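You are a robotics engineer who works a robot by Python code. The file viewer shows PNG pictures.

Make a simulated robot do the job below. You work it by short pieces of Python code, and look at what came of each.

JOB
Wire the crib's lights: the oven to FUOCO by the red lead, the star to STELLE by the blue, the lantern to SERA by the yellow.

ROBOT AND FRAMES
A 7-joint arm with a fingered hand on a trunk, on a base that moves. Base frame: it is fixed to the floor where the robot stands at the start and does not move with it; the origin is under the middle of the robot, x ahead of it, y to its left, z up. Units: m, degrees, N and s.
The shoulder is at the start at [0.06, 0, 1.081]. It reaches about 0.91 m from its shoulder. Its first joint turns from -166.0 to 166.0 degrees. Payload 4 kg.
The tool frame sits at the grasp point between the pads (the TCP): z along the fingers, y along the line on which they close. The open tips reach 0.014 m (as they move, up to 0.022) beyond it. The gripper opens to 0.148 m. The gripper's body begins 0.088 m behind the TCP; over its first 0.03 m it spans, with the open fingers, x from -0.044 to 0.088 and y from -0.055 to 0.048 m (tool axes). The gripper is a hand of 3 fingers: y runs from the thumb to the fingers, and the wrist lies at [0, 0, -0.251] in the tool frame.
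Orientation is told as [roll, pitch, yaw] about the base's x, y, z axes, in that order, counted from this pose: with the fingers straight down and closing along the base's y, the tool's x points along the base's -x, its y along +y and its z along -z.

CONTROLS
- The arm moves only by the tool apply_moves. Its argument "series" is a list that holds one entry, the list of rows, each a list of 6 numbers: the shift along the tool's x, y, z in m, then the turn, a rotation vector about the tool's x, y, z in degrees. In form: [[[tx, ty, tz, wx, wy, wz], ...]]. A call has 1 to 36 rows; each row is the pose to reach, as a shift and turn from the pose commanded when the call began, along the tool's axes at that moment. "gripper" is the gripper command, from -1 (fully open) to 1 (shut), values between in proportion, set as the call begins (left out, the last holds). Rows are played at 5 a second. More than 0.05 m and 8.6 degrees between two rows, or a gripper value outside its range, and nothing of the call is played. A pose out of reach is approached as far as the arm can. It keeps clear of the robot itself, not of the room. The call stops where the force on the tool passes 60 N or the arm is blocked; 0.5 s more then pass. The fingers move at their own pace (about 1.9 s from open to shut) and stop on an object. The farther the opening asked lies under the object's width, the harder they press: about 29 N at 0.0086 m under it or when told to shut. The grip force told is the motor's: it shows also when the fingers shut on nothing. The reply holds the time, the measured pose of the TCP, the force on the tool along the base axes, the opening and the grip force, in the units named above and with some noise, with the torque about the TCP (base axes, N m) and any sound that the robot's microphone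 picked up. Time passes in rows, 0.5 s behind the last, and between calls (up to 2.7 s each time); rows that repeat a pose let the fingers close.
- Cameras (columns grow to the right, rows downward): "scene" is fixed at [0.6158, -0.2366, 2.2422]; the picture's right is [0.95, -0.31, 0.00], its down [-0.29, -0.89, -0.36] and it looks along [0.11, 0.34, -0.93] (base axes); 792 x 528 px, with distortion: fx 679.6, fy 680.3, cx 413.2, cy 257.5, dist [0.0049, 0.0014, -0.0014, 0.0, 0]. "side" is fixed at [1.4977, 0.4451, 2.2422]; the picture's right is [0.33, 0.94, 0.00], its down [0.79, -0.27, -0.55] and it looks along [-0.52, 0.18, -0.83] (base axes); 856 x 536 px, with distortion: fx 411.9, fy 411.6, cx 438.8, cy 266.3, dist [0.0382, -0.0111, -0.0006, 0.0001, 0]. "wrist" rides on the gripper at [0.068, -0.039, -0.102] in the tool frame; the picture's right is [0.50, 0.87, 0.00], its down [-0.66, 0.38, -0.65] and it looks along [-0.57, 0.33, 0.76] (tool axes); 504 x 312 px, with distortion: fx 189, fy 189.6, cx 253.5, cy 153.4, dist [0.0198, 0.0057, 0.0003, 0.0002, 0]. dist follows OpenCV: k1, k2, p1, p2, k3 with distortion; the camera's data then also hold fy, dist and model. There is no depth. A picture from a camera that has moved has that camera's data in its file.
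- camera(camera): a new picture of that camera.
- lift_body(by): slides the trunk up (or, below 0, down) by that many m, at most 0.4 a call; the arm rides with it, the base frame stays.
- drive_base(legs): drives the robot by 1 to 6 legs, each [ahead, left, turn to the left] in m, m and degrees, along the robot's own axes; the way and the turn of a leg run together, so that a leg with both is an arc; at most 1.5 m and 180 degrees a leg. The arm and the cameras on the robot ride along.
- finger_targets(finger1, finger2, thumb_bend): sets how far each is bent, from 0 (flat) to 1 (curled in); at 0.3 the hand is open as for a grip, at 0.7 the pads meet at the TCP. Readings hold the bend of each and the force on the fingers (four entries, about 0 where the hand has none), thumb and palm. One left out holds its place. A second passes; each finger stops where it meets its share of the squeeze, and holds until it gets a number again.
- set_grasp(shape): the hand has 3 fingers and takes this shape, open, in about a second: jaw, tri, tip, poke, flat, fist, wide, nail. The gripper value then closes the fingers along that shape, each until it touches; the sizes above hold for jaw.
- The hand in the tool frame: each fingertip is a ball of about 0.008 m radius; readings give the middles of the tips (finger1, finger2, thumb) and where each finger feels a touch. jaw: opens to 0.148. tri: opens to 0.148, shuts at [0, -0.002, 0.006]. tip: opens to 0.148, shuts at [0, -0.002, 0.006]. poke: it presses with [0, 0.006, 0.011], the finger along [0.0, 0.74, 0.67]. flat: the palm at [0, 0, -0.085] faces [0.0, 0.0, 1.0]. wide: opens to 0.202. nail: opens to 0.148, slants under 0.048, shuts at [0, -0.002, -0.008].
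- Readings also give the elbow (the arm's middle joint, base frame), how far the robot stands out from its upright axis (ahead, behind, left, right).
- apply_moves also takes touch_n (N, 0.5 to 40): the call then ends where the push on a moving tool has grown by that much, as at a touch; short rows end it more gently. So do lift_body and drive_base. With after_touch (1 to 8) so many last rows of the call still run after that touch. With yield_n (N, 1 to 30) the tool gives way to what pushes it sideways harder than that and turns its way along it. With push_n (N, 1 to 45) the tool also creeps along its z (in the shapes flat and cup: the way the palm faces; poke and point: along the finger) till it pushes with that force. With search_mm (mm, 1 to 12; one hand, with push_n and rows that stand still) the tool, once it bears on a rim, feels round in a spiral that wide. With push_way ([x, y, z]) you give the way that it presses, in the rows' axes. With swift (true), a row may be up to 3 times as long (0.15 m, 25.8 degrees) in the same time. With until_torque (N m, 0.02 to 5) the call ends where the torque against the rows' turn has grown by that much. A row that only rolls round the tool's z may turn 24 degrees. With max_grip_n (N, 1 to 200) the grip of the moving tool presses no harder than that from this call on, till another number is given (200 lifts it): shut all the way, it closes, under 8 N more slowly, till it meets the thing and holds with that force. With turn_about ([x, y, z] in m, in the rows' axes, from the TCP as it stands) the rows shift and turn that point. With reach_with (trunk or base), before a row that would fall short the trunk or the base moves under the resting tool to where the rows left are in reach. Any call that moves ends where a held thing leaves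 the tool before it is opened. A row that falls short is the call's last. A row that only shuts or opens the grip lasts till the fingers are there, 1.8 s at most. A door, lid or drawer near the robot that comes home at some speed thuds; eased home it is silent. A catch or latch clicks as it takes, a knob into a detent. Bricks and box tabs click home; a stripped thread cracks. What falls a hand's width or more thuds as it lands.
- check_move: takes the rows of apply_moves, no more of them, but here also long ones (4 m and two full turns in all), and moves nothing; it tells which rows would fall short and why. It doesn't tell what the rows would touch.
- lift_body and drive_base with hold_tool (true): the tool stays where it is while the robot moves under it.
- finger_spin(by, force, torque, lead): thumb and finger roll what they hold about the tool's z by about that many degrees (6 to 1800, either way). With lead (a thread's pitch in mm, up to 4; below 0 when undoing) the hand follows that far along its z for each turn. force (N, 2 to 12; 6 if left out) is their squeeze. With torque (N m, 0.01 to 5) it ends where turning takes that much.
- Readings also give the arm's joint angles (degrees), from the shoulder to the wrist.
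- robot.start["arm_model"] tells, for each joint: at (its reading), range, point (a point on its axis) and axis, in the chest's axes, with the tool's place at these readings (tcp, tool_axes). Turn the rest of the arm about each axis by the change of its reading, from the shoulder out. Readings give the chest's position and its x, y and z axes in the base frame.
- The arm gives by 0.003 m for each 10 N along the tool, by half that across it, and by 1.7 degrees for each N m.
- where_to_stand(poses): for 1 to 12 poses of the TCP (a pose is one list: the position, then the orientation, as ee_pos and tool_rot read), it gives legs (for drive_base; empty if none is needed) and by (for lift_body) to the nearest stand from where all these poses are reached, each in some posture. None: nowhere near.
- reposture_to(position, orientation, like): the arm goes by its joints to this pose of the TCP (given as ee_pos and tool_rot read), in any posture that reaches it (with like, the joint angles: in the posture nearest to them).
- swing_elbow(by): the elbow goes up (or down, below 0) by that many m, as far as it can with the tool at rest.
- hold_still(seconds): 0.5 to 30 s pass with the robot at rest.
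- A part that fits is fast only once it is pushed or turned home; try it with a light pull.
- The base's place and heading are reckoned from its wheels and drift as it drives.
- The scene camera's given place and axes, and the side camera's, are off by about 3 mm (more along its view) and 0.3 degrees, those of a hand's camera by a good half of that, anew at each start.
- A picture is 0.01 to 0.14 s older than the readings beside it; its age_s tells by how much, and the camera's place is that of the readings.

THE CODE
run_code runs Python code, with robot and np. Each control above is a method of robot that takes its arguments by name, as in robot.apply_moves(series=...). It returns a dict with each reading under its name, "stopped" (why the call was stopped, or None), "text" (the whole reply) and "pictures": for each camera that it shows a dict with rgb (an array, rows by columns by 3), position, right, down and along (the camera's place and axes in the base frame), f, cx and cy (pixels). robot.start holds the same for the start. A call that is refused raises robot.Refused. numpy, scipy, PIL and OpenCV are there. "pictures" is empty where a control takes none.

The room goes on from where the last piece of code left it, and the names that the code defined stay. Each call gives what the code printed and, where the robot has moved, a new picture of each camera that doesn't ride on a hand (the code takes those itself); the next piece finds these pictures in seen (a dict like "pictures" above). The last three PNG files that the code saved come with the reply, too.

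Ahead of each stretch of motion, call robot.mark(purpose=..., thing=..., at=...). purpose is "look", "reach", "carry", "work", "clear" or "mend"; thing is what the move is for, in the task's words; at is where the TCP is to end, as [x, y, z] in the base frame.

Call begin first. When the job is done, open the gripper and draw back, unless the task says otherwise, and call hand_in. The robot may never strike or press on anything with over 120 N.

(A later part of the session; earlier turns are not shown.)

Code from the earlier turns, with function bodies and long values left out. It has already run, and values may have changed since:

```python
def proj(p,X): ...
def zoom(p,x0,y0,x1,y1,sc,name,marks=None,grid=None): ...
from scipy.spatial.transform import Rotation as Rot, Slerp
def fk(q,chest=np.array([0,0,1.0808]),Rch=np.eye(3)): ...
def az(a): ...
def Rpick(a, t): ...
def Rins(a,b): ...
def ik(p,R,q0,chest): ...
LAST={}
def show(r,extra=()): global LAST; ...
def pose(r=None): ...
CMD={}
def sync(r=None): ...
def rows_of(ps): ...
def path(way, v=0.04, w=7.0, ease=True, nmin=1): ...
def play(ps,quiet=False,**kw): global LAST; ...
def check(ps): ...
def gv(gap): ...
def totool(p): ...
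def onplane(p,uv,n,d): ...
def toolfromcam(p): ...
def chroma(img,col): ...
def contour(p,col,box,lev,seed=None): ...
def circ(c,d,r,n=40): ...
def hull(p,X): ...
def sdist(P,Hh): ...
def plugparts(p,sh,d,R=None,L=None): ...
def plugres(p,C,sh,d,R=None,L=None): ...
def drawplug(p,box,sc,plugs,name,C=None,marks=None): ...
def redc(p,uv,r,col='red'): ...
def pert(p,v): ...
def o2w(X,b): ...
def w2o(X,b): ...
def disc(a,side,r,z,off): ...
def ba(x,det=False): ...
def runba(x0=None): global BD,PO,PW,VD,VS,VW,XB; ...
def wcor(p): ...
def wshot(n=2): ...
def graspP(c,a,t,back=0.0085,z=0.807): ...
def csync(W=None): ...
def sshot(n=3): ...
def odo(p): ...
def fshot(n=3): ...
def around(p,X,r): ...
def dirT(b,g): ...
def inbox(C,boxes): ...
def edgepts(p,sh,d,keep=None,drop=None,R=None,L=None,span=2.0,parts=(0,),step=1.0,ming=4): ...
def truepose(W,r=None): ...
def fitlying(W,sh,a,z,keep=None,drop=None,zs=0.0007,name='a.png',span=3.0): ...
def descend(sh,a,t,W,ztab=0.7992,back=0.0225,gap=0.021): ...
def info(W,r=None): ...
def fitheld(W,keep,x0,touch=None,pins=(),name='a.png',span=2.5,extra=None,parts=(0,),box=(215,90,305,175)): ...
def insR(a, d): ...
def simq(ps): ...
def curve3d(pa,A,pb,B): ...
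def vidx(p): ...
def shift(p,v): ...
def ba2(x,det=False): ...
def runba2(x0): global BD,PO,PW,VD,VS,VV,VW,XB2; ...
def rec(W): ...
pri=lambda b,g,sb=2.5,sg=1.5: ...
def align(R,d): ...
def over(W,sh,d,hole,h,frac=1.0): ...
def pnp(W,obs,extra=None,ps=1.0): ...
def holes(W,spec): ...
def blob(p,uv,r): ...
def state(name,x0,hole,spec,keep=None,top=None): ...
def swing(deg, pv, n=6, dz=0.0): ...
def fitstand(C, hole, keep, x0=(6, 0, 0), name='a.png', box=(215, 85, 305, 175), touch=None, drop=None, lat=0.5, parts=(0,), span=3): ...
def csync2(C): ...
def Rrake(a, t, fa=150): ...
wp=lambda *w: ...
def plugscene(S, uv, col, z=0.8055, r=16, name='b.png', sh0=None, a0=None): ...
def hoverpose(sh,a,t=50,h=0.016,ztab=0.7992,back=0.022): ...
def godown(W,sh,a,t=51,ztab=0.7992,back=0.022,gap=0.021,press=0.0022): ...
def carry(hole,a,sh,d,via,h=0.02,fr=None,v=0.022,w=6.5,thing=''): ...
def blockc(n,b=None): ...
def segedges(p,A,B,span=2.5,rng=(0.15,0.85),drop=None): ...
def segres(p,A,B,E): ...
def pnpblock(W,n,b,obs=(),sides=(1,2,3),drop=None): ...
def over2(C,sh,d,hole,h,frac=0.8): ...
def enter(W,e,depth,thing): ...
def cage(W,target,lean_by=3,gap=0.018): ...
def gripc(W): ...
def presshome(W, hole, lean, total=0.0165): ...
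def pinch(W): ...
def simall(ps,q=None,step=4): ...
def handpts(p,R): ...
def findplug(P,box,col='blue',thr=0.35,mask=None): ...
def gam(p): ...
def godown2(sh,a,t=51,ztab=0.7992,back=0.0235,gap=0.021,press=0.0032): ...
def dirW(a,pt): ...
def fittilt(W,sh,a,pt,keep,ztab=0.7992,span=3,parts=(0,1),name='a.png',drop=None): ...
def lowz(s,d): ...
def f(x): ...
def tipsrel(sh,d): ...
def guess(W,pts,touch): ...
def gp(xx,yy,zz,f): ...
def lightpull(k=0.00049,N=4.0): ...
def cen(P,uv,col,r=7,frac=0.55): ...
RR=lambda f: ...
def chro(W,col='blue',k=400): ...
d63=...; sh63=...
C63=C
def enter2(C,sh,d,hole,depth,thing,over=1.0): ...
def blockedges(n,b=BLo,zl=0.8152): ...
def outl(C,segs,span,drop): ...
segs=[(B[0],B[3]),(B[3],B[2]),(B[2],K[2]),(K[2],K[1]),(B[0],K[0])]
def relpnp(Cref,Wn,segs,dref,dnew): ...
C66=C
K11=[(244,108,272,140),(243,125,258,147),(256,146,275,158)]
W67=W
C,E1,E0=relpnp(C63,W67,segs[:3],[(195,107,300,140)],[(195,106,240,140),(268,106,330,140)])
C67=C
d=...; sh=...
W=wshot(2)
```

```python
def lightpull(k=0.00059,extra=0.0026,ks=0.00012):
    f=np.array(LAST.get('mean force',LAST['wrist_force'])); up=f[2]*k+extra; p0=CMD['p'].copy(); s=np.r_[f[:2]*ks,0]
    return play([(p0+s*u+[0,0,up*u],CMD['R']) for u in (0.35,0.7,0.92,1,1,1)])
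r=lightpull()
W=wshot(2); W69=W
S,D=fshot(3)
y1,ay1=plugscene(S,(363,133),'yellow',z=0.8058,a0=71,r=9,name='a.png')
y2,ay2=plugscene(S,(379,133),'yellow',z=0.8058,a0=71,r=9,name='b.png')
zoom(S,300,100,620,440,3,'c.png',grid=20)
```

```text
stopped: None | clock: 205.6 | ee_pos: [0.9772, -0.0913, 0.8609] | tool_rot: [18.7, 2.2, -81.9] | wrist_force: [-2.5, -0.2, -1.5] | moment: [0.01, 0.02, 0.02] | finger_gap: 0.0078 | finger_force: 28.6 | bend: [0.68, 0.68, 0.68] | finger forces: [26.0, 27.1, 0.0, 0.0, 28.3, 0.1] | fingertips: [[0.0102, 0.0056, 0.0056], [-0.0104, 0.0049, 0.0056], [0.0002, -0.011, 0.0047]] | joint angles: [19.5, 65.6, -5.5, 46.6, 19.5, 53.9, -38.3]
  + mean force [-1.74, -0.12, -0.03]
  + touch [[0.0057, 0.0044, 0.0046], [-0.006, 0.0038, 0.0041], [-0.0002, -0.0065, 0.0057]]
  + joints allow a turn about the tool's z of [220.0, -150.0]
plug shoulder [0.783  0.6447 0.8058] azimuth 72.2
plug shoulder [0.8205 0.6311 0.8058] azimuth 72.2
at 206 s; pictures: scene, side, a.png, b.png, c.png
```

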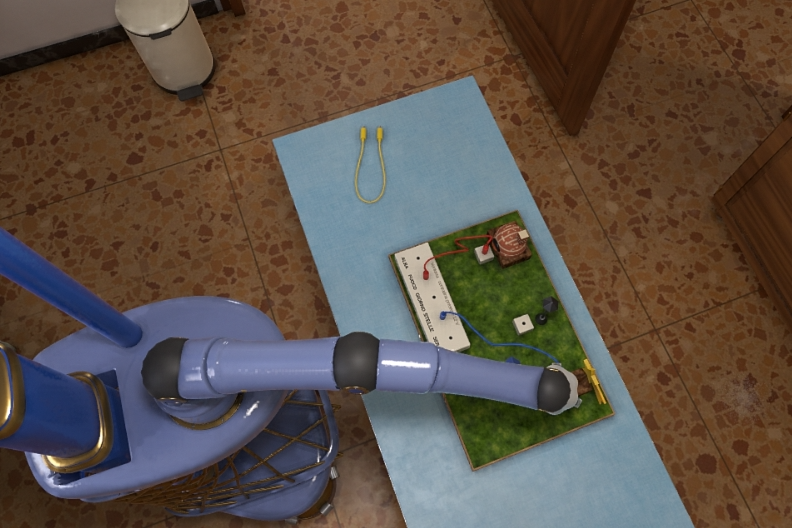

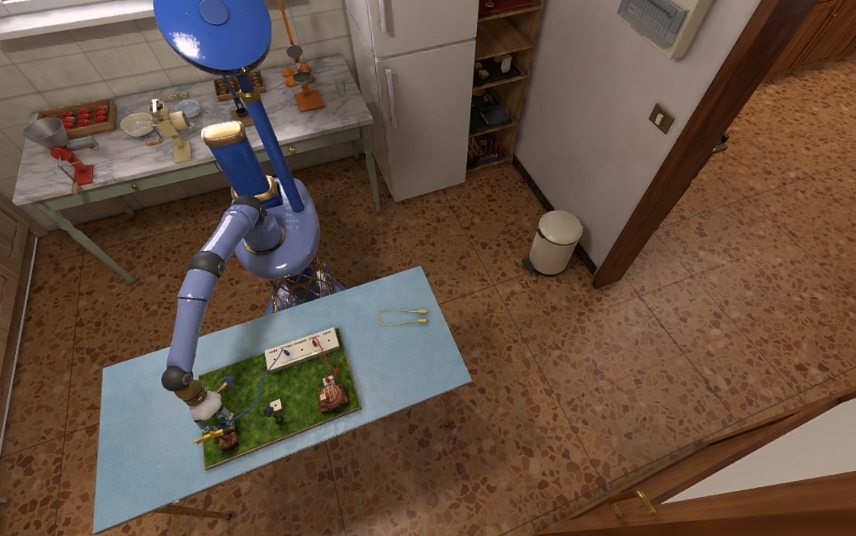

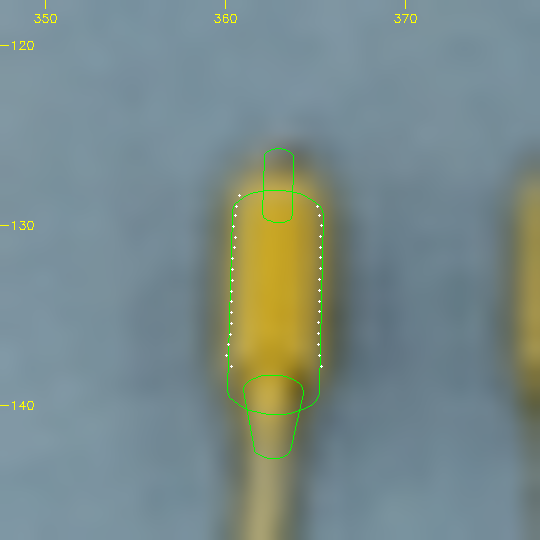

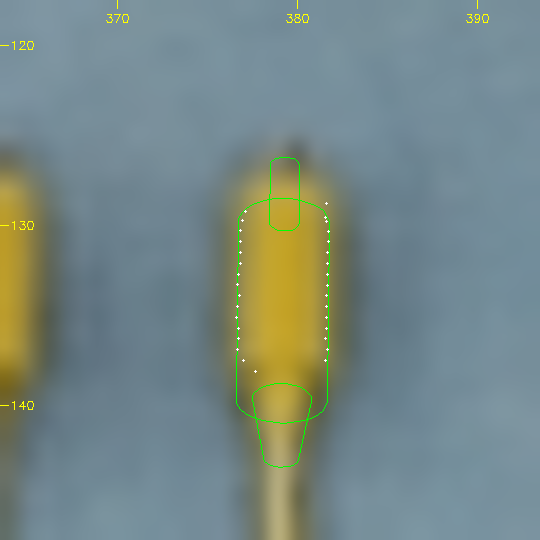

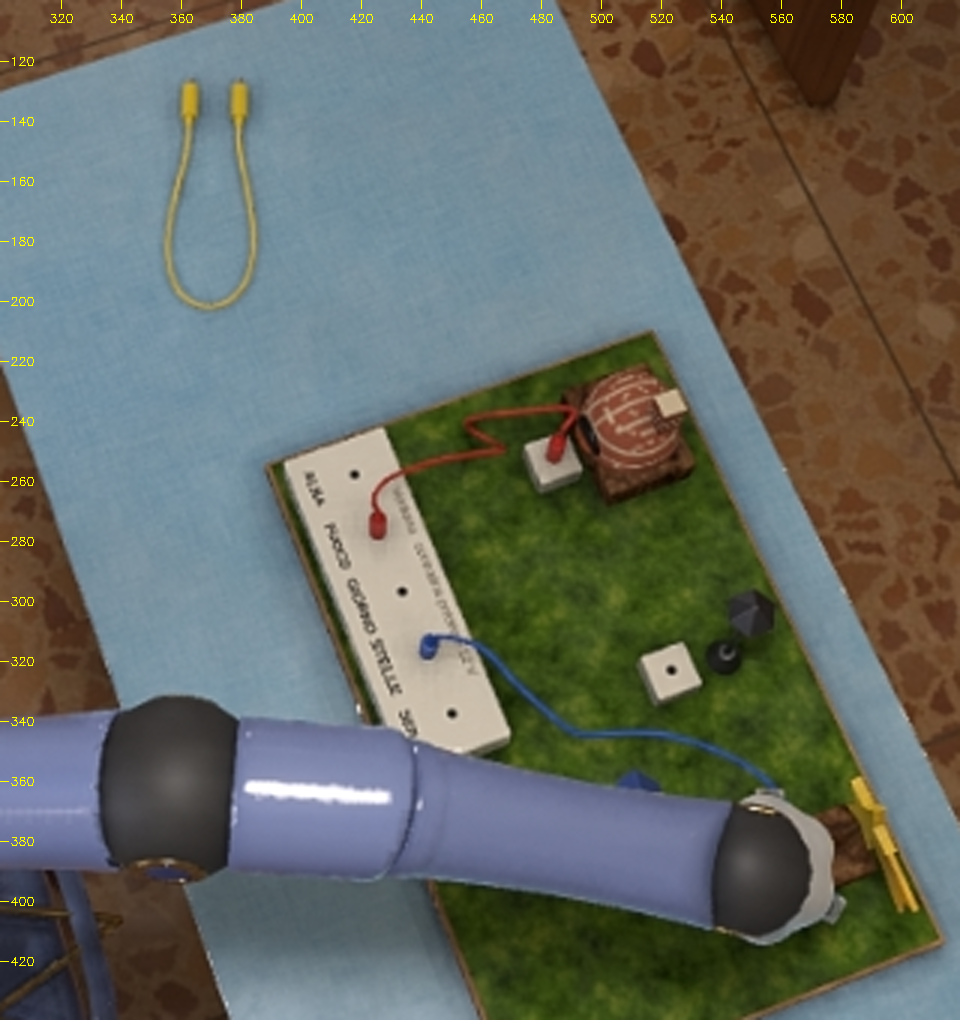

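```python
p0=CMD['p'].copy()
r=play([(p0+[-0.0002,0,z],CMD['R']) for z in (0.0018,0.003,0.003,0.003)])
W=wshot(3); W70=W
C,E1,E0=relpnp(C63,W70,segs[:3],[(195,107,300,140)],[(195,106,240,140),(268,106,330,140)]); C70=C; info(C)
sh,d,xs=fitstand(C70,'star',[(249,108,257,120),(252,146,272,160),(263,140,274,150)],x0=(1,0,0),parts=(0,1),box=(215,95,305,175),touch=LAST['touch'])
```

```text
stopped: None | clock: 206.5 | ee_pos: [0.9774, -0.0912, 0.8616] | tool_rot: [18.6, 2.1, -81.9] | wrist_force: [-1.5, 0.2, -3.6] | moment: [-0.01, 0.06, 0.01] | finger_gap: 0.0077 | finger_force: 28.7 | bend: [0.68, 0.68, 0.68] | finger forces: [25.6, 26.3, 0.0, 0.0, 28.0, 0.0] | fingertips: [[0.0102, 0.0056, 0.0056], [-0.0104, 0.0049, 0.0056], [0.0002, -0.011, 0.0047]] | joint angles: [19.4, 65.6, -5.5, 46.4, 19.5, 54.1, -38.2]
  + mean force [-1.62, 0.12, -3.29]
  + touch [[0.0059, 0.0041, 0.0052], [-0.0057, 0.0039, 0.0052], [0.0001, -0.0061, 0.0063]]
  + joints allow a turn about the tool's z of [220.0, -150.0]
offsets [-2.7 -1.7 -1. ] [23, 17, 11]
pnp [-0.25 -0.31 -0.53  0.    0.01 -0.02] sd [0.42 0.3  0.75] cost 1.5
pnp [-0.4  -0.28 -0.4  -0.    0.01 -0.01] sd [0.42 0.3  0.75] cost 1.5
pnp [-0.4  -0.28 -0.39 -0.    0.01 -0.01] sd [0.42 0.3  0.75] cost 1.5
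cam tool [ 0.9775 -0.092   0.8618] [ 18.51   2.22 -81.94] tips [[0.9831, -0.0808, 0.8587], [0.9853, -0.1013, 0.8576], [0.9686, -0.0928, 0.8539]]
touch world [[0.9821, -0.0853, 0.8584], [0.9836, -0.0968, 0.8579], [0.9737, -0.0922, 0.8539]]
standing: gap mm, lean x,y deg, side [ 2.7  1.4 -0.2 -0.1 -0.3] sd [0.7 1.5 0.8 0.4 0.3] cost 10.8 37
 touch over shoulder [18.7, 18.2, 14.0]
at 207 s; pictures: scene, side, a.png
```

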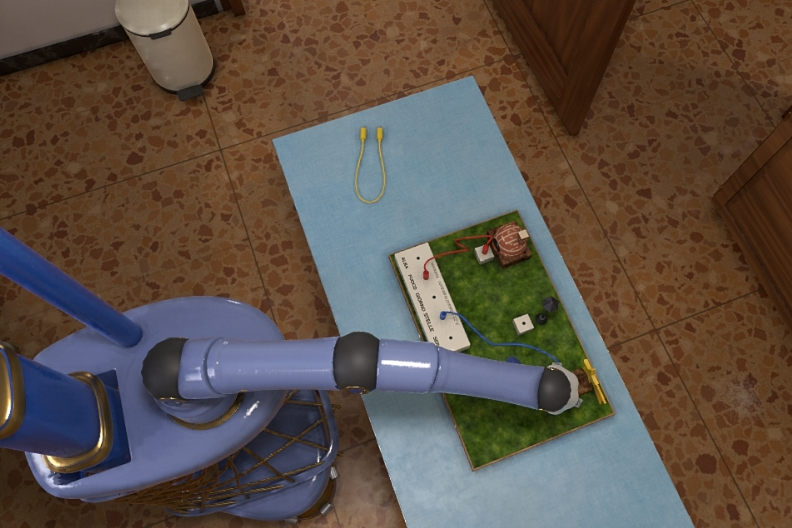

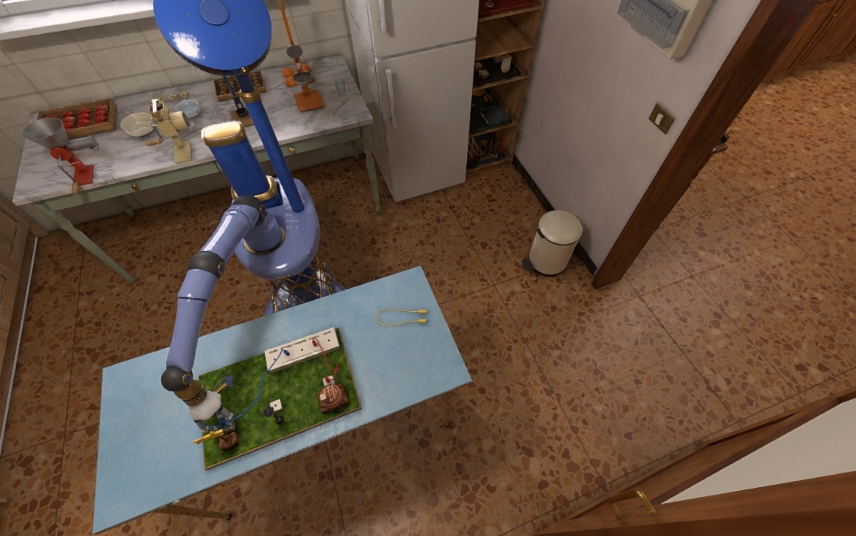

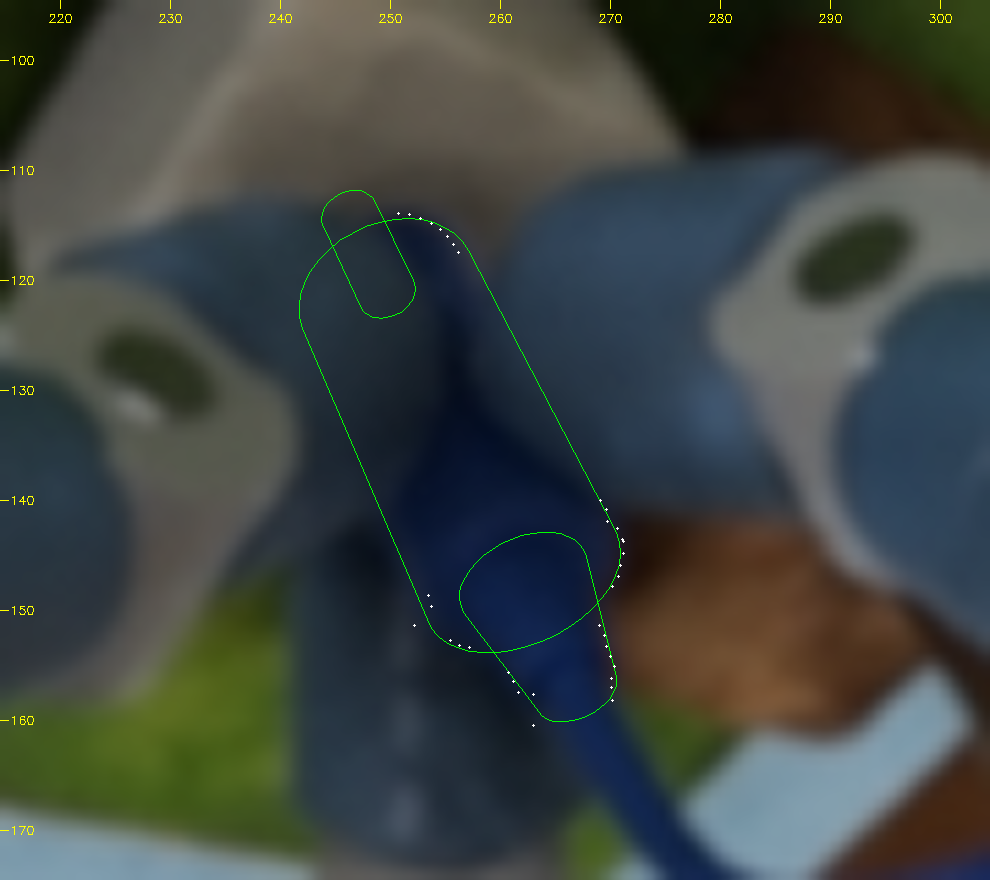

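```python
p0,Rn=CMD['p'].copy(),CMD['R'].copy()
r=play([(p0-[0,0,z],Rn) for z in (0.004,0.007)])
top=np.array([0.935,-0.075,0.965])
robot.mark(purpose='clear',thing='blue plug at the star',at=[float(v) for v in top])
b=p0-[0,0,0.004]
r=play([(b,Rn),(b,Rn),(b+[-0.001,0,0.009],Rn),(b+[-0.003,0,0.026],Rn),(b+[-0.010,0,0.048],Rins(188,21)),(b+[-0.024,0.004,0.074],Rins(186,21)),(top,Rins(180,19))],gripper=gv(0.024))
W=wshot(3); W71=W
zoom(gam(W),190,40,330,170,7,'b.png',marks=[proj(W,PO['star']+[0,0,z])[0] for z in (0,0.0273)],grid=10)
S,D=fshot(2); zoom(D,180,320,350,460,6,'c.png',grid=20)
```

```text
stopped: None | clock: 207.1 | ee_pos: [0.9776, -0.0913, 0.8611] | tool_rot: [18.9, 2.1, -82.0] | wrist_force: [-4.5, 1.1, 2.2] | moment: [0.0, 0.12, -0.01] | finger_gap: 0.0078 | finger_force: 29.2 | bend: [0.68, 0.68, 0.68] | finger forces: [27.0, 27.1, 0.0, 0.1, 30.3, 0.0] | fingertips: [[0.0102, 0.0056, 0.0056], [-0.0104, 0.0049, 0.0056], [0.0002, -0.011, 0.0047]] | joint angles: [19.5, 65.8, -5.4, 46.2, 19.5, 53.8, -38.3]
  + touch [[0.0056, 0.0033, 0.0052], [-0.0059, 0.0039, 0.0041], [-0.0005, -0.0062, 0.0059]]
  + joints allow a turn about the tool's z of [220.0, -150.0]
stopped: None | clock: 209.1 | ee_pos: [0.9345, -0.0764, 0.9654] | tool_rot: [19.5, -0.2, -90.0] | wrist_force: [0.6, 1.0, 0.1] | moment: [0.0, 0.0, -0.05] | finger_gap: 0.0249 | finger_force: 0.1 | bend: [0.63, 0.63, 0.63] | finger forces: [0.1, 0.1, 0.0, 0.0, 0.0, 0.1] | fingertips: [[0.0165, 0.0107, 0.0059], [-0.0167, 0.0094, 0.0061], [0.0005, -0.0198, 0.0063]] | joint angles: [14.5, 45.6, -9.8, 67.1, 17.5, 50.5, -29.2]
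  + joints allow a turn about the tool's z of [220.0, -180.0]
at 209 s; pictures: scene, side, b.png, c.png
```

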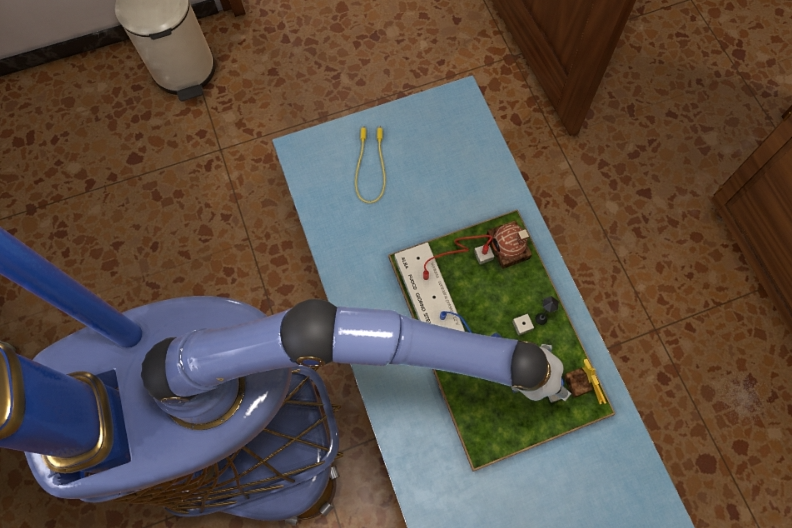

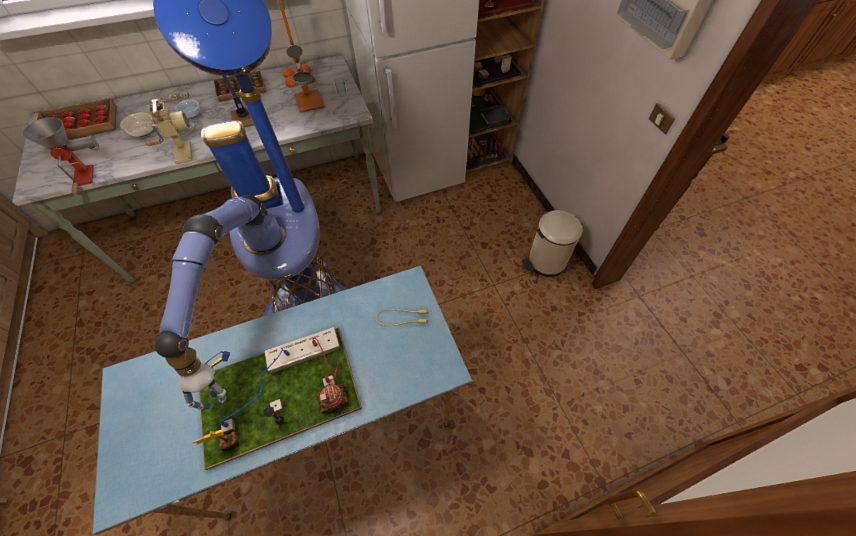

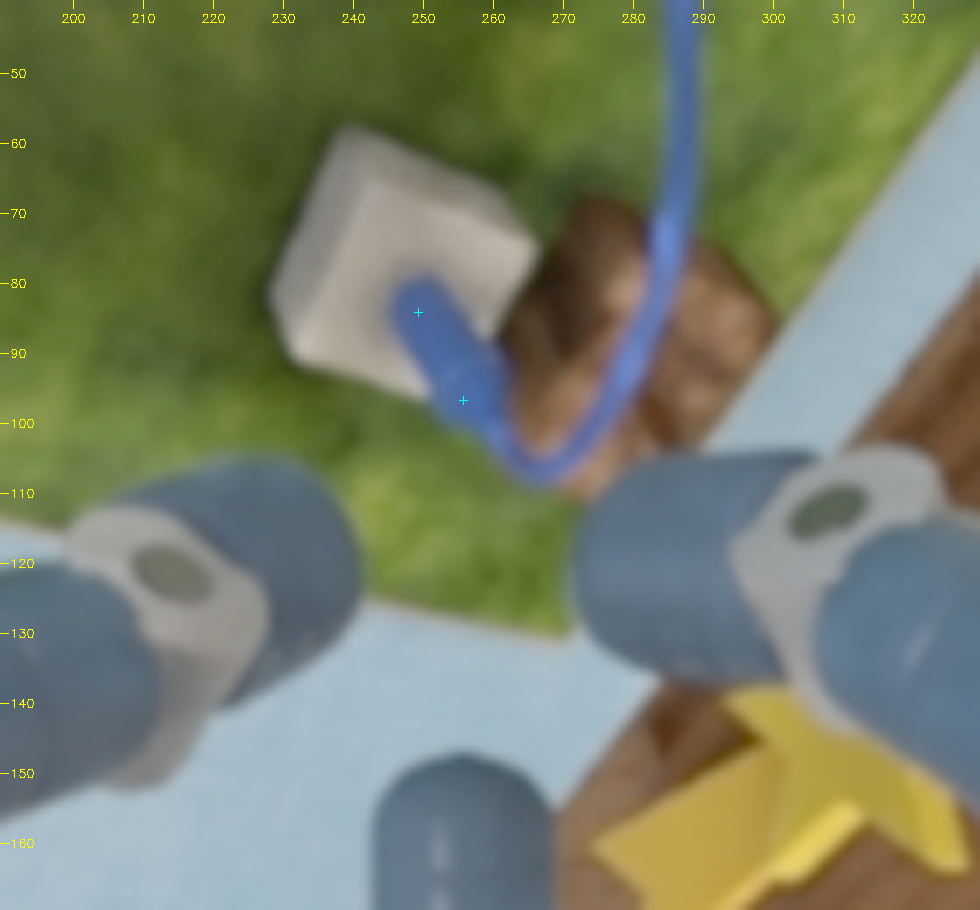

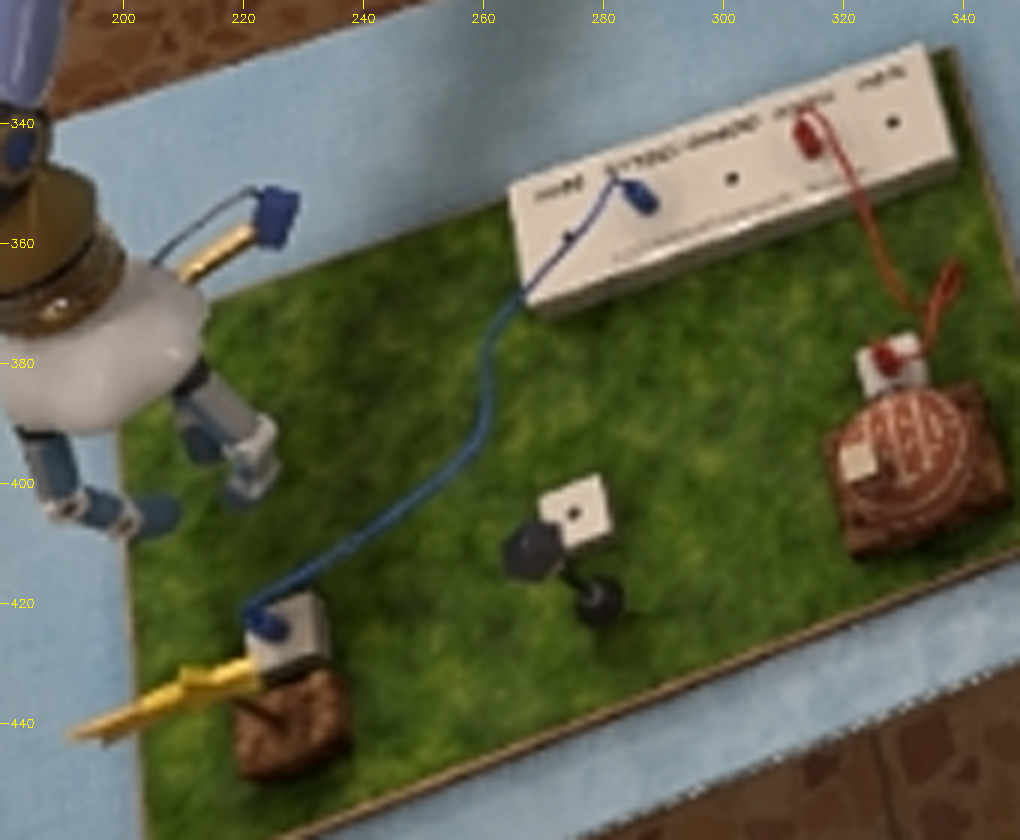

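```python
S,D=fshot(3)
zoom(gam(S),410,225,510,355,8,'a.png',grid=10)
zoom(gam(D),250,325,345,400,11,'b.png',grid=10)
```

```text
at 209 s; pictures: a.png, b.png
```

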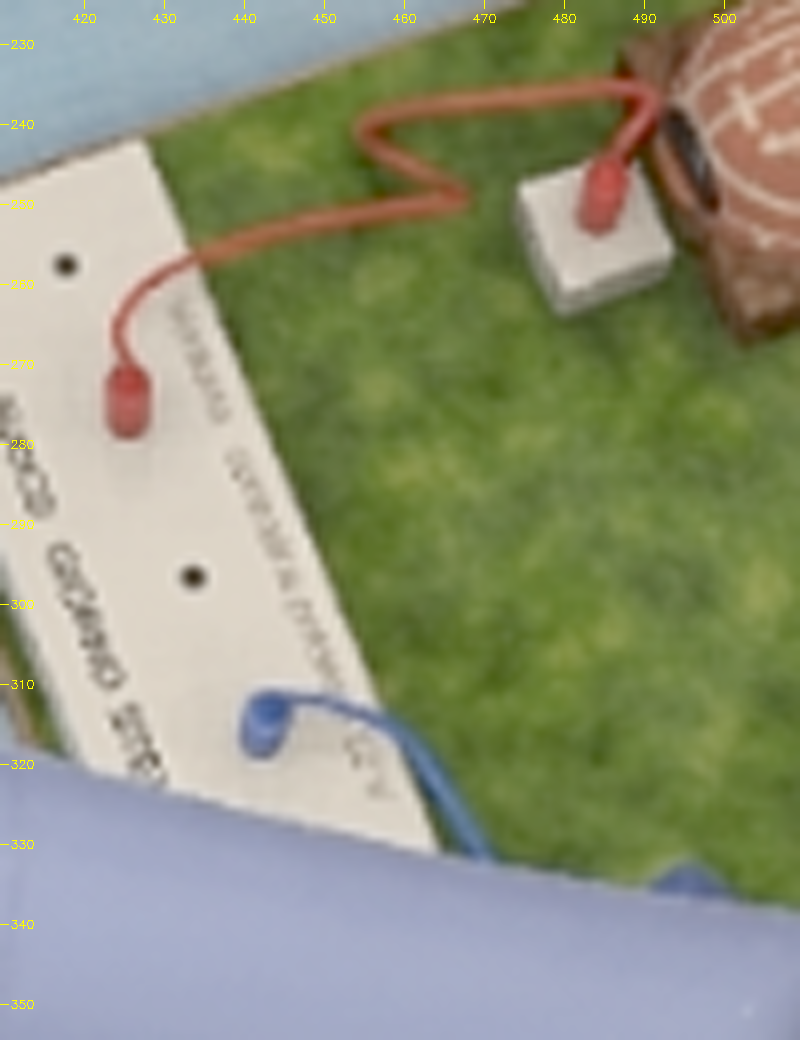

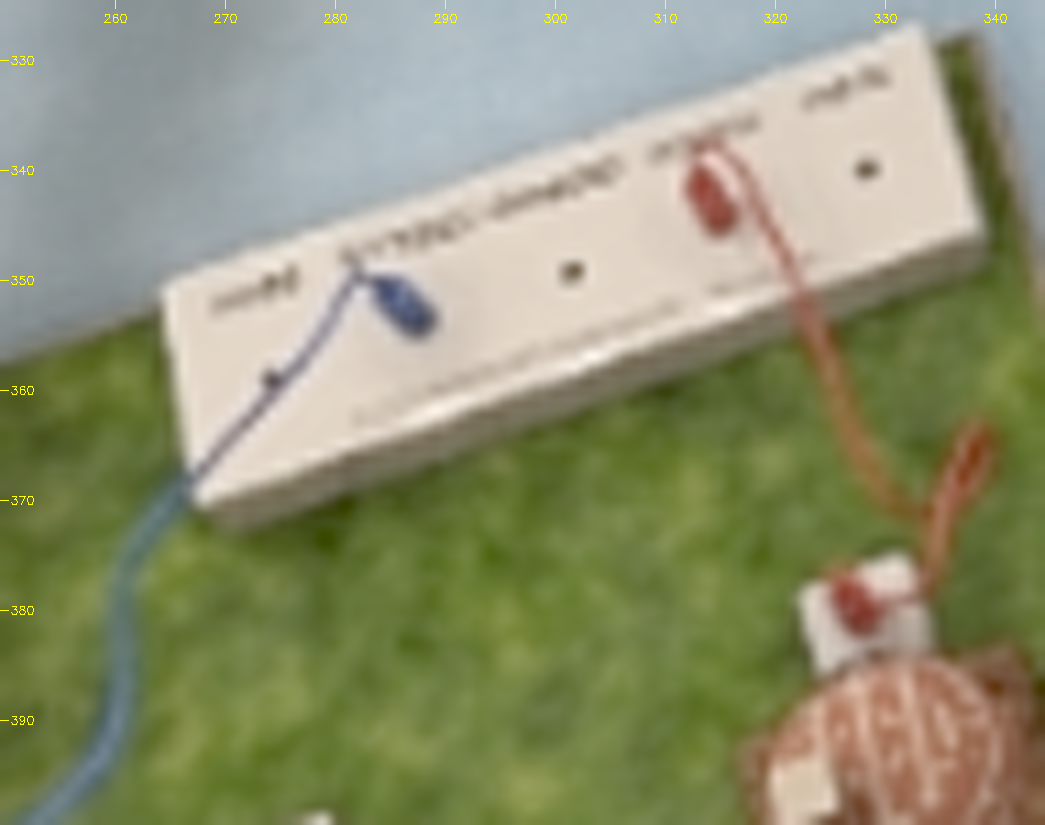

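```python
BC=[o[0] for o in curve3d(S,[(444.5,311.8),(448,311.8),(453,312.8),(458,315),(462,319),(466,325.5),(470,332)],D,[(283.5,350),(282,349.5),(280,353),(277,357.5),(272,362.5),(267,368),(263,373),(260.7,378),(260.5,385),(260,391)])]
RC=[o[0] for o in curve3d(S,[(424.3,266),(427,261),(433,257),(445,252.5)],D,[(313,338.5),(314.5,337.5),(317,340),(319.5,346),(322.5,353),(326,363),(330,370)])]
def seg(a,b,n=8): return [np.array(a)+(np.array(b)-np.array(a))*u for u in np.linspace(0,1,n)]
def poly(P): return np.vstack([seg(P[i],P[i+1],5) for i in range(len(P)-1)])
OB={'blue plug':(np.array(seg(PO['STELLE'],PO['STELLE']+[0,0,0.03])),0.0062),'blue cord':(poly([PO['STELLE']+[0,0,0.036]]+BC),0.002),'red plug':(np.array(seg(PO['FUOCO'],PO['FUOCO']+[0,0,0.03])),0.0062),'red cord':(poly([PO['FUOCO']+[0,0,0.036]]+RC),0.002)}
def handmodel(rt=0.014,rth=0.019):
    H={}
    for nm,ang,r0 in (('f1',30,rt),('f2',150,rt),('th',270,rth)):
        u=np.array([np.cos(np.radians(ang)),np.sin(np.radians(ang)),0]); dr=r0-0.012
        pts=[u*(r0+0.003)+[0,0,0.004],u*(0.0326+dr*.9)+[0,0,-0.006],u*(0.049+dr*.5)+[0,0,-0.0385],u*0.036+[0,0,-0.09]]
        H[nm]=(poly(pts),0.0095)
    H['cam']=(np.array([[0.070,-0.040,-0.108]]),0.02); H['palm']=(np.array([[0,0,-0.115]]),0.05)
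    return H
def clear(p,R,H):
    out={}
    for k,(Q,r) in OB.items():
        best=min((np.linalg.norm((p+P@R.T)[:,None]-Q[None],axis=2).min()-r-rr,nm) for nm,(P,rr) in H.items()); out[k]=f'{best[1]} {best[0]*1000:.0f}'
    return out
for a in (120,130,140,150,160,170,180,190,200,210):
    Ri=insR(a,d63); p=PO['SERA']-[0,0,0.003]-Ri@(sh63+d63*.009)
    Ru=Rins(a,3); pu=PO['SERA']+[0,0,0.018]-Ru@np.array([0,0,0.006])
    print(a,clear(p,Ri,handmodel(0.012,0.018)),'\n     upright',clear(pu,Ru,handmodel(0.019,0.019)))
```

```text
(444.5, 311.8) [0.8082 0.1233 0.8956] 0.0
(448, 311.8) [0.8142 0.1197 0.9008] 0.0
(453, 312.8) [0.8233 0.1146 0.9004] 0.0001
(458, 315) [0.8316 0.1071 0.8999] 0.0
(462, 319) [0.8369 0.0974 0.897 ] 0.0001
(466, 325.5) [0.8414 0.0835 0.8896] 0.0001
(470, 332) [0.8459 0.0701 0.8811] 0.0
(424.3, 266) [0.8005 0.2313 0.8957] 0.0
(427, 261) [0.8075 0.2351 0.9101] 0.0
(433, 257) [0.8241 0.244  0.8981] 0.0
(445, 252.5) [0.8527 0.2481 0.8914] 0.0
120 {'blue plug': 'th 7', 'blue cord': 'f1 -8', 'red plug': 'cam 28', 'red cord': 'cam 7'} 
     upright {'blue plug': 'th 7', 'blue cord': 'f1 -4', 'red plug': 'th 87', 'red cord': 'cam 88'}
130 {'blue plug': 'th 14', 'blue cord': 'f1 -8', 'red plug': 'cam 28', 'red cord': 'cam 13'} 
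     upright {'blue plug': 'th 14', 'blue cord': 'f1 -1', 'red plug': 'th 94', 'red cord': 'cam 80'}
140 {'blue plug': 'f1 19', 'blue cord': 'f1 -8', 'red plug': 'cam 38', 'red cord': 'cam 30'} 
     upright {'blue plug': 'th 20', 'blue cord': 'f1 1', 'red plug': 'cam 92', 'red cord': 'cam 75'}
150 {'blue plug': 'f1 15', 'blue cord': 'f1 -8', 'red plug': 'cam 54', 'red cord': 'cam 50'} 
     upright {'blue plug': 'th 25', 'blue cord': 'f1 1', 'red plug': 'cam 90', 'red cord': 'cam 75'}
160 {'blue plug': 'f1 12', 'blue cord': 'f1 -6', 'red plug': 'cam 73', 'red cord': 'cam 71'} 
     upright {'blue plug': 'f1 22', 'blue cord': 'f1 1', 'red plug': 'cam 92', 'red cord': 'cam 78'}
170 {'blue plug': 'f1 9', 'blue cord': 'f1 -2', 'red plug': 'cam 92', 'red cord': 'cam 92'} 
     upright {'blue plug': 'f1 16', 'blue cord': 'f1 0', 'red plug': 'cam 97', 'red cord': 'cam 85'}
180 {'blue plug': 'f1 9', 'blue cord': 'f1 1', 'red plug': 'f1 95', 'red cord': 'f1 97'} 
     upright {'blue plug': 'f1 10', 'blue cord': 'f1 -1', 'red plug': 'f1 93', 'red cord': 'cam 94'}
190 {'blue plug': 'f1 9', 'blue cord': 'f1 5', 'red plug': 'f1 99', 'red cord': 'f1 101'} 
     upright {'blue plug': 'f1 3', 'blue cord': 'f1 -2', 'red plug': 'f1 87', 'red cord': 'f1 90'}
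200 {'blue plug': 'f1 12', 'blue cord': 'f1 10', 'red plug': 'f1 103', 'red cord': 'f1 106'} 
     upright {'blue plug': 'f1 -3', 'blue cord': 'f1 -5', 'red plug': 'f1 84', 'red cord': 'f1 86'}
210 {'blue plug': 'f1 15', 'blue cord': 'f1 14', 'red plug': 'f1 106', 'red cord': 'f1 109'} 
     upright {'blue plug': 'f1 -6', 'blue cord': 'f1 -10', 'red plug': 'f1 83', 'red cord': 'f1 85'}
at 209 s; pictures: none, as the robot has not moved
```

```python
csync(W71)
sy=np.array([0.782,0.648,0.806]); ay=72
g,Rp=hoverpose(sy,ay,51,h=0.017,ztab=0.7997,back=0.0235)
sl=Slerp([0,1],Rot.from_matrix([CMD['R'],Rp])); RR=lambda f:sl(f).as_matrix()
ps=path([((0.90,0.05,1.0),RR(.2)),((0.83,0.33,0.995),RR(.62)),((0.785,0.56,0.905),RR(.96)),(g+[0,0,0.016],Rp),(g,Rp)],v=0.042,w=8)
print(len(ps)); txt=robot.check_move(series=[rows_of(ps)])['text']; print(txt); simall(ps)
assert txt.startswith('every row')
robot.mark(purpose='reach',thing='first yellow plug',at=[float(v) for v in g-[0,0,0.017]])
r=play(ps,gripper=gv(0.024))
W=wshot(4); W72=W; info(W)
zoom(W,190,60,350,220,6,'b.png',grid=10)
sw,aw=fitlying(W,sy,ay,0.8058,keep=[(240,95,271,118),(240,118,270,140),(266,138,283,158)],span=4,zs=0.0004)
```

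```text
22
every row is in reach
fingertips at the last pose, as now bent (base frame): [[0.79, 0.621, 0.827], [0.758, 0.631, 0.827], [0.78, 0.644, 0.85]]
3 [0.901 0.048 1.   ] [  3.  39. -13.  72.  20.  62.  -1.] 0.0
7 [0.862 0.195 0.999] [ -7.  35. -12.  81.  29.  63.  28.] 0.0
11 [0.827 0.342 0.994] [-16.  33.  -8.  89.  43.  55.  52.] 0.0
15 [0.799 0.484 0.947] [-23.  37.   0.  96.  65.  37.  62.] 0.0
19 [0.776 0.619 0.867] [-30.  53.  12.  90. 101.  21.  46.] 0.0
21 [0.775 0.626 0.835] [-31.  57.  10.  88. 110.  22.  39.] 0.0
stopped: None | clock: 214.0 | ee_pos: [0.775, 0.6265, 0.8388] | tool_rot: [-50.9, 0.1, 162.0] | wrist_force: [-0.5, 0.3, -0.1] | moment: [-0.01, 0.04, 0.01] | finger_gap: 0.0249 | finger_force: 0.1 | bend: [0.64, 0.63, 0.63] | finger forces: [0.0, 0.1, 0.1, 0.1, 0.1, 0.0] | fingertips: [[0.0165, 0.0107, 0.0059], [-0.0167, 0.0094, 0.0061], [0.0005, -0.0198, 0.0063]] | joint angles: [-30.4, 56.7, 11.2, 88.3, 108.6, 20.9, 39.2]
  + joints allow a turn about the tool's z of [210.0, -280.0]
cam tool [0.7749 0.6279 0.8389] [-5.0920e+01  6.0000e-02  1.6184e+02] tips [[0.7899, 0.6207, 0.8269], [0.7586, 0.632, 0.8277], [0.7807, 0.6442, 0.8503]]
lying [783.2 650.6 805.8  71.2] 0.16 34
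at 214 s; pictures: scene, side, b.png, a.png
```

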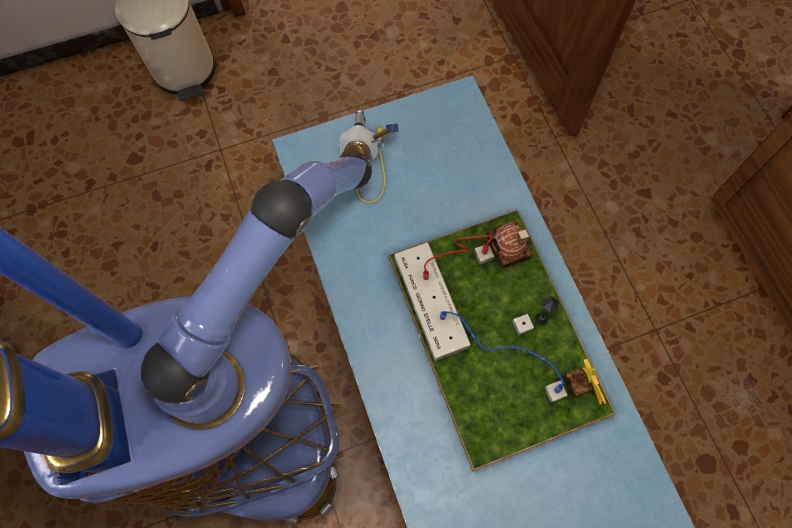

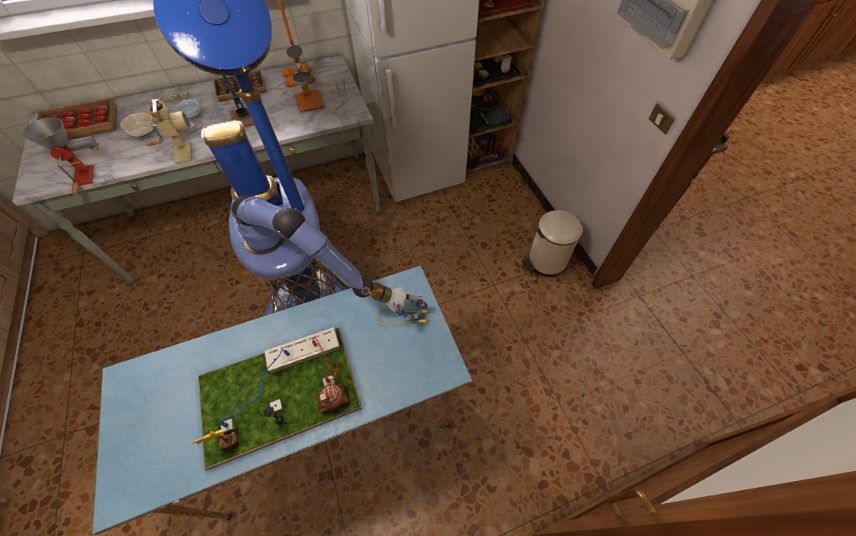

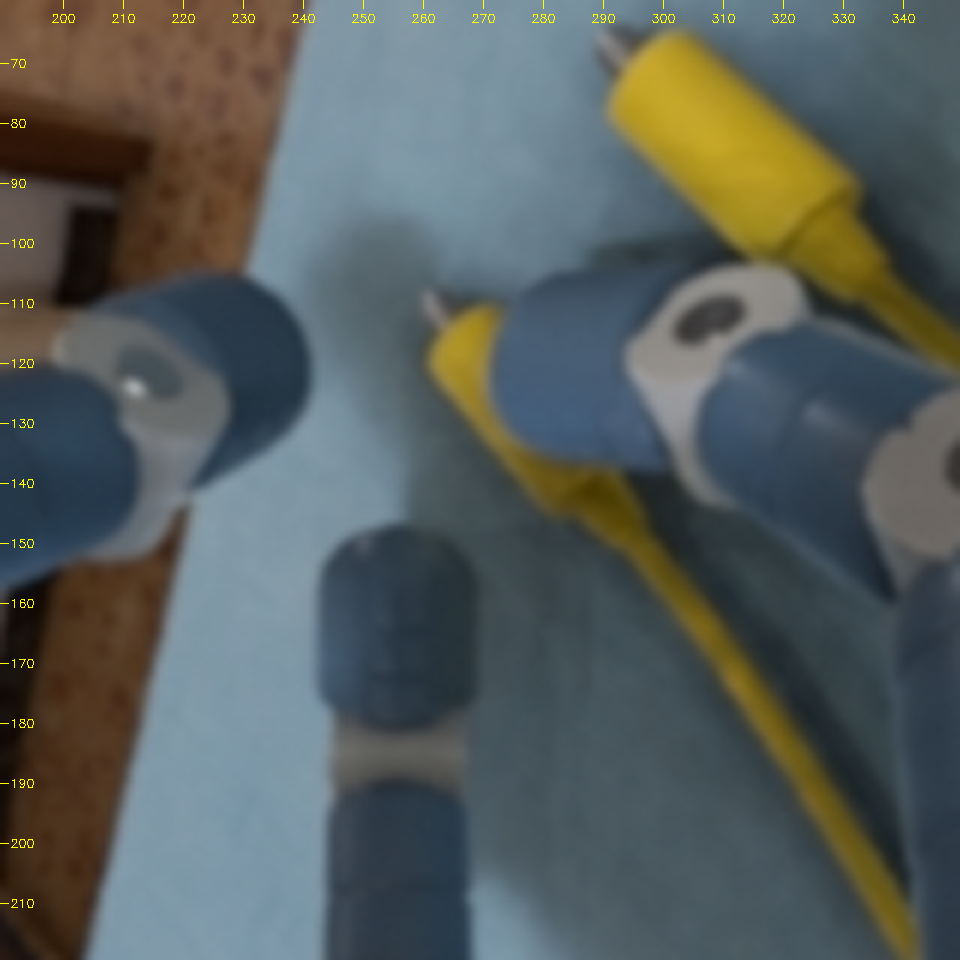

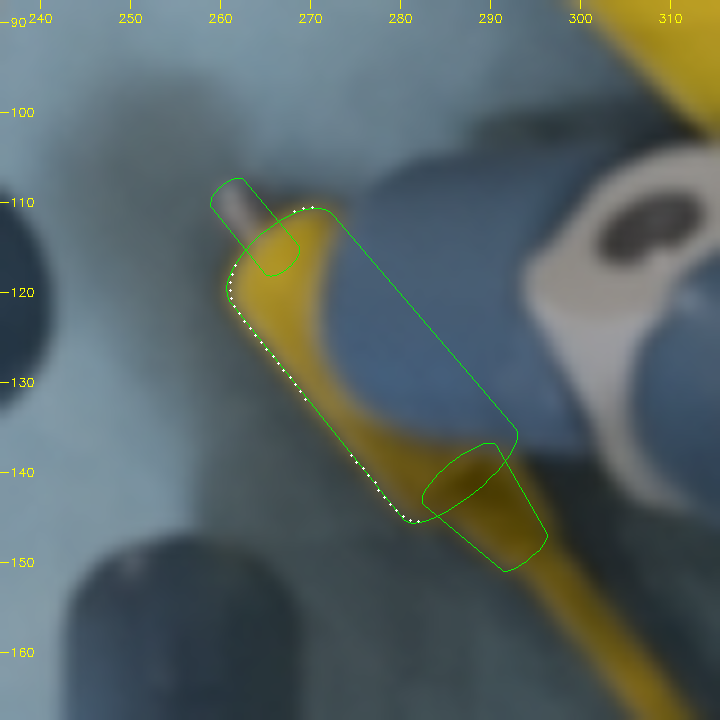

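```python
s_2,a_2=fitlying(W,[0.8207,0.637,0.8058],72,0.8058,keep=[(280,55,345,101)],span=4,zs=0.003,name='b.png')
sw,aw=fitlying(W,sw,aw,0.8058,keep=[(240,95,271,118),(240,118,270,140),(266,138,283,158),(286,136,300,150)],span=2,zs=0.003)
```

```text
lying [821.3 636.  808.1  72.1] 0.28 87
lying [783.4 650.1 806.3  71.3] 0.25 36
at 214 s; pictures: b.png, a.png
```

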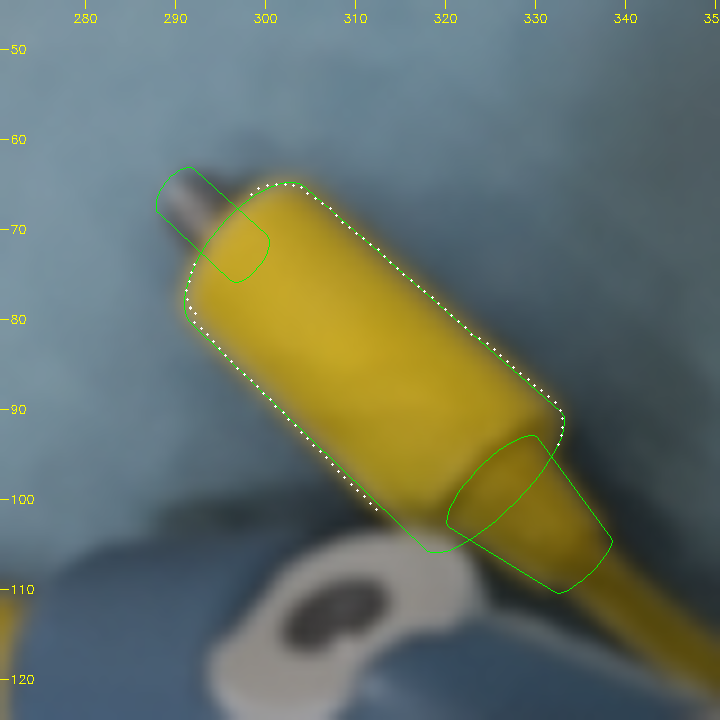

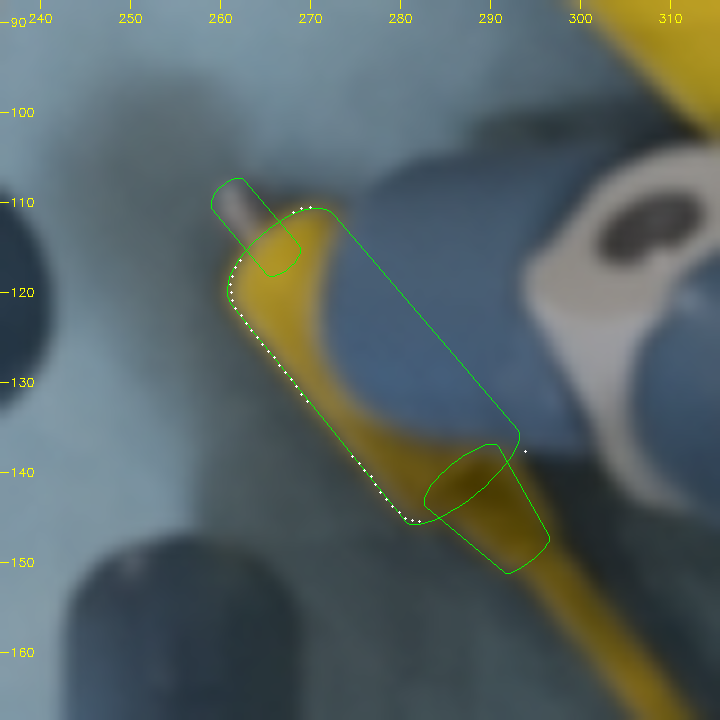

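```python
ZT=0.8005
sw,aw=fitlying(W,sw,aw,ZT+0.0062,keep=[(240,95,271,118),(240,118,270,140),(266,138,283,158)],span=2,zs=0.0002)
def godown3(W,sw,aw,ZT,back=0.0238,press=0.003):
    csync(W); g,Rp=hoverpose(sw,aw,51,0,ztab=ZT,back=back); h=(CMD['p']-g)[2]; print(g-CMD['p'])
    zs=[(h-0.003,0.4)]+[(z,0) for z in np.linspace(h-0.007,0.0035,max(2,int(np.ceil((h-0.0105)/0.004))+1))]+[(z,0) for z in (0.001,-0.001,-press,-press)]
    r=play([(g+[0,0,z]+(CMD['p']-g)*[u,u,0],Rp) for z,u in zs],gripper=gv(0.021),touch_n=12); W=wshot(3); info(W); return W
W=godown3(W,sw,aw,ZT); W73=W
zoom(W,190,60,350,220,6,'b.png',grid=10)
sw2,aw2=fitlying(W,sw,aw,ZT+0.0062,keep=[(246,95,262,118),(235,124,258,140),(258,145,272,158)],span=3,zs=0.0005)
tm=W['tp']+W['tR']@np.mean(LAST['fingertips'][:2],0); print('behind shoulder',(sw2-tm)@az(aw2),'side',(sw2-tm)@az(aw2+90))
```

```text
lying [783.5 649.9 806.7  71.3] 0.18 36
[ 0.0012601   0.00017403 -0.02028621]
stopped: None | clock: 216.3 | ee_pos: [0.7764, 0.6276, 0.8179] | tool_rot: [-51.1, 0.0, 161.4] | wrist_force: [0.2, -0.7, 6.3] | moment: [0.02, 0.02, -0.02] | finger_gap: 0.0207 | finger_force: 0.0 | bend: [0.66, 0.65, 0.64] | finger forces: [3.9, 2.6, 0.0, 0.1, 0.0, 0.0] | fingertips: [[0.015, 0.0073, 0.0055], [-0.0161, 0.0066, 0.0053], [-0.0003, -0.0189, 0.0053]] | joint angles: [-31.5, 59.5, 9.9, 87.3, 113.9, 22.1, 34.5]
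  + touch [[0.0182, 0.0143, 0.0114], [-0.0185, 0.0142, 0.0099], None]
  + joints allow a turn about the tool's z of [210.0, -280.0]
cam tool [0.7764 0.6281 0.8168] [-5.1150e+01  1.1000e-01  1.6132e+02] tips [[0.7906, 0.623, 0.8077], [0.7612, 0.6333, 0.8083], [0.7812, 0.6434, 0.8282]]
touch world [[0.7937, 0.6222, 0.7986], [0.7586, 0.6329, 0.7995], None]
lying [785.2 648.6 807.3  71.3] 0.22 45
behind shoulder 0.022320811862036594 side -0.0022943743347677683
at 216 s; pictures: scene, side, b.png, a.png
```

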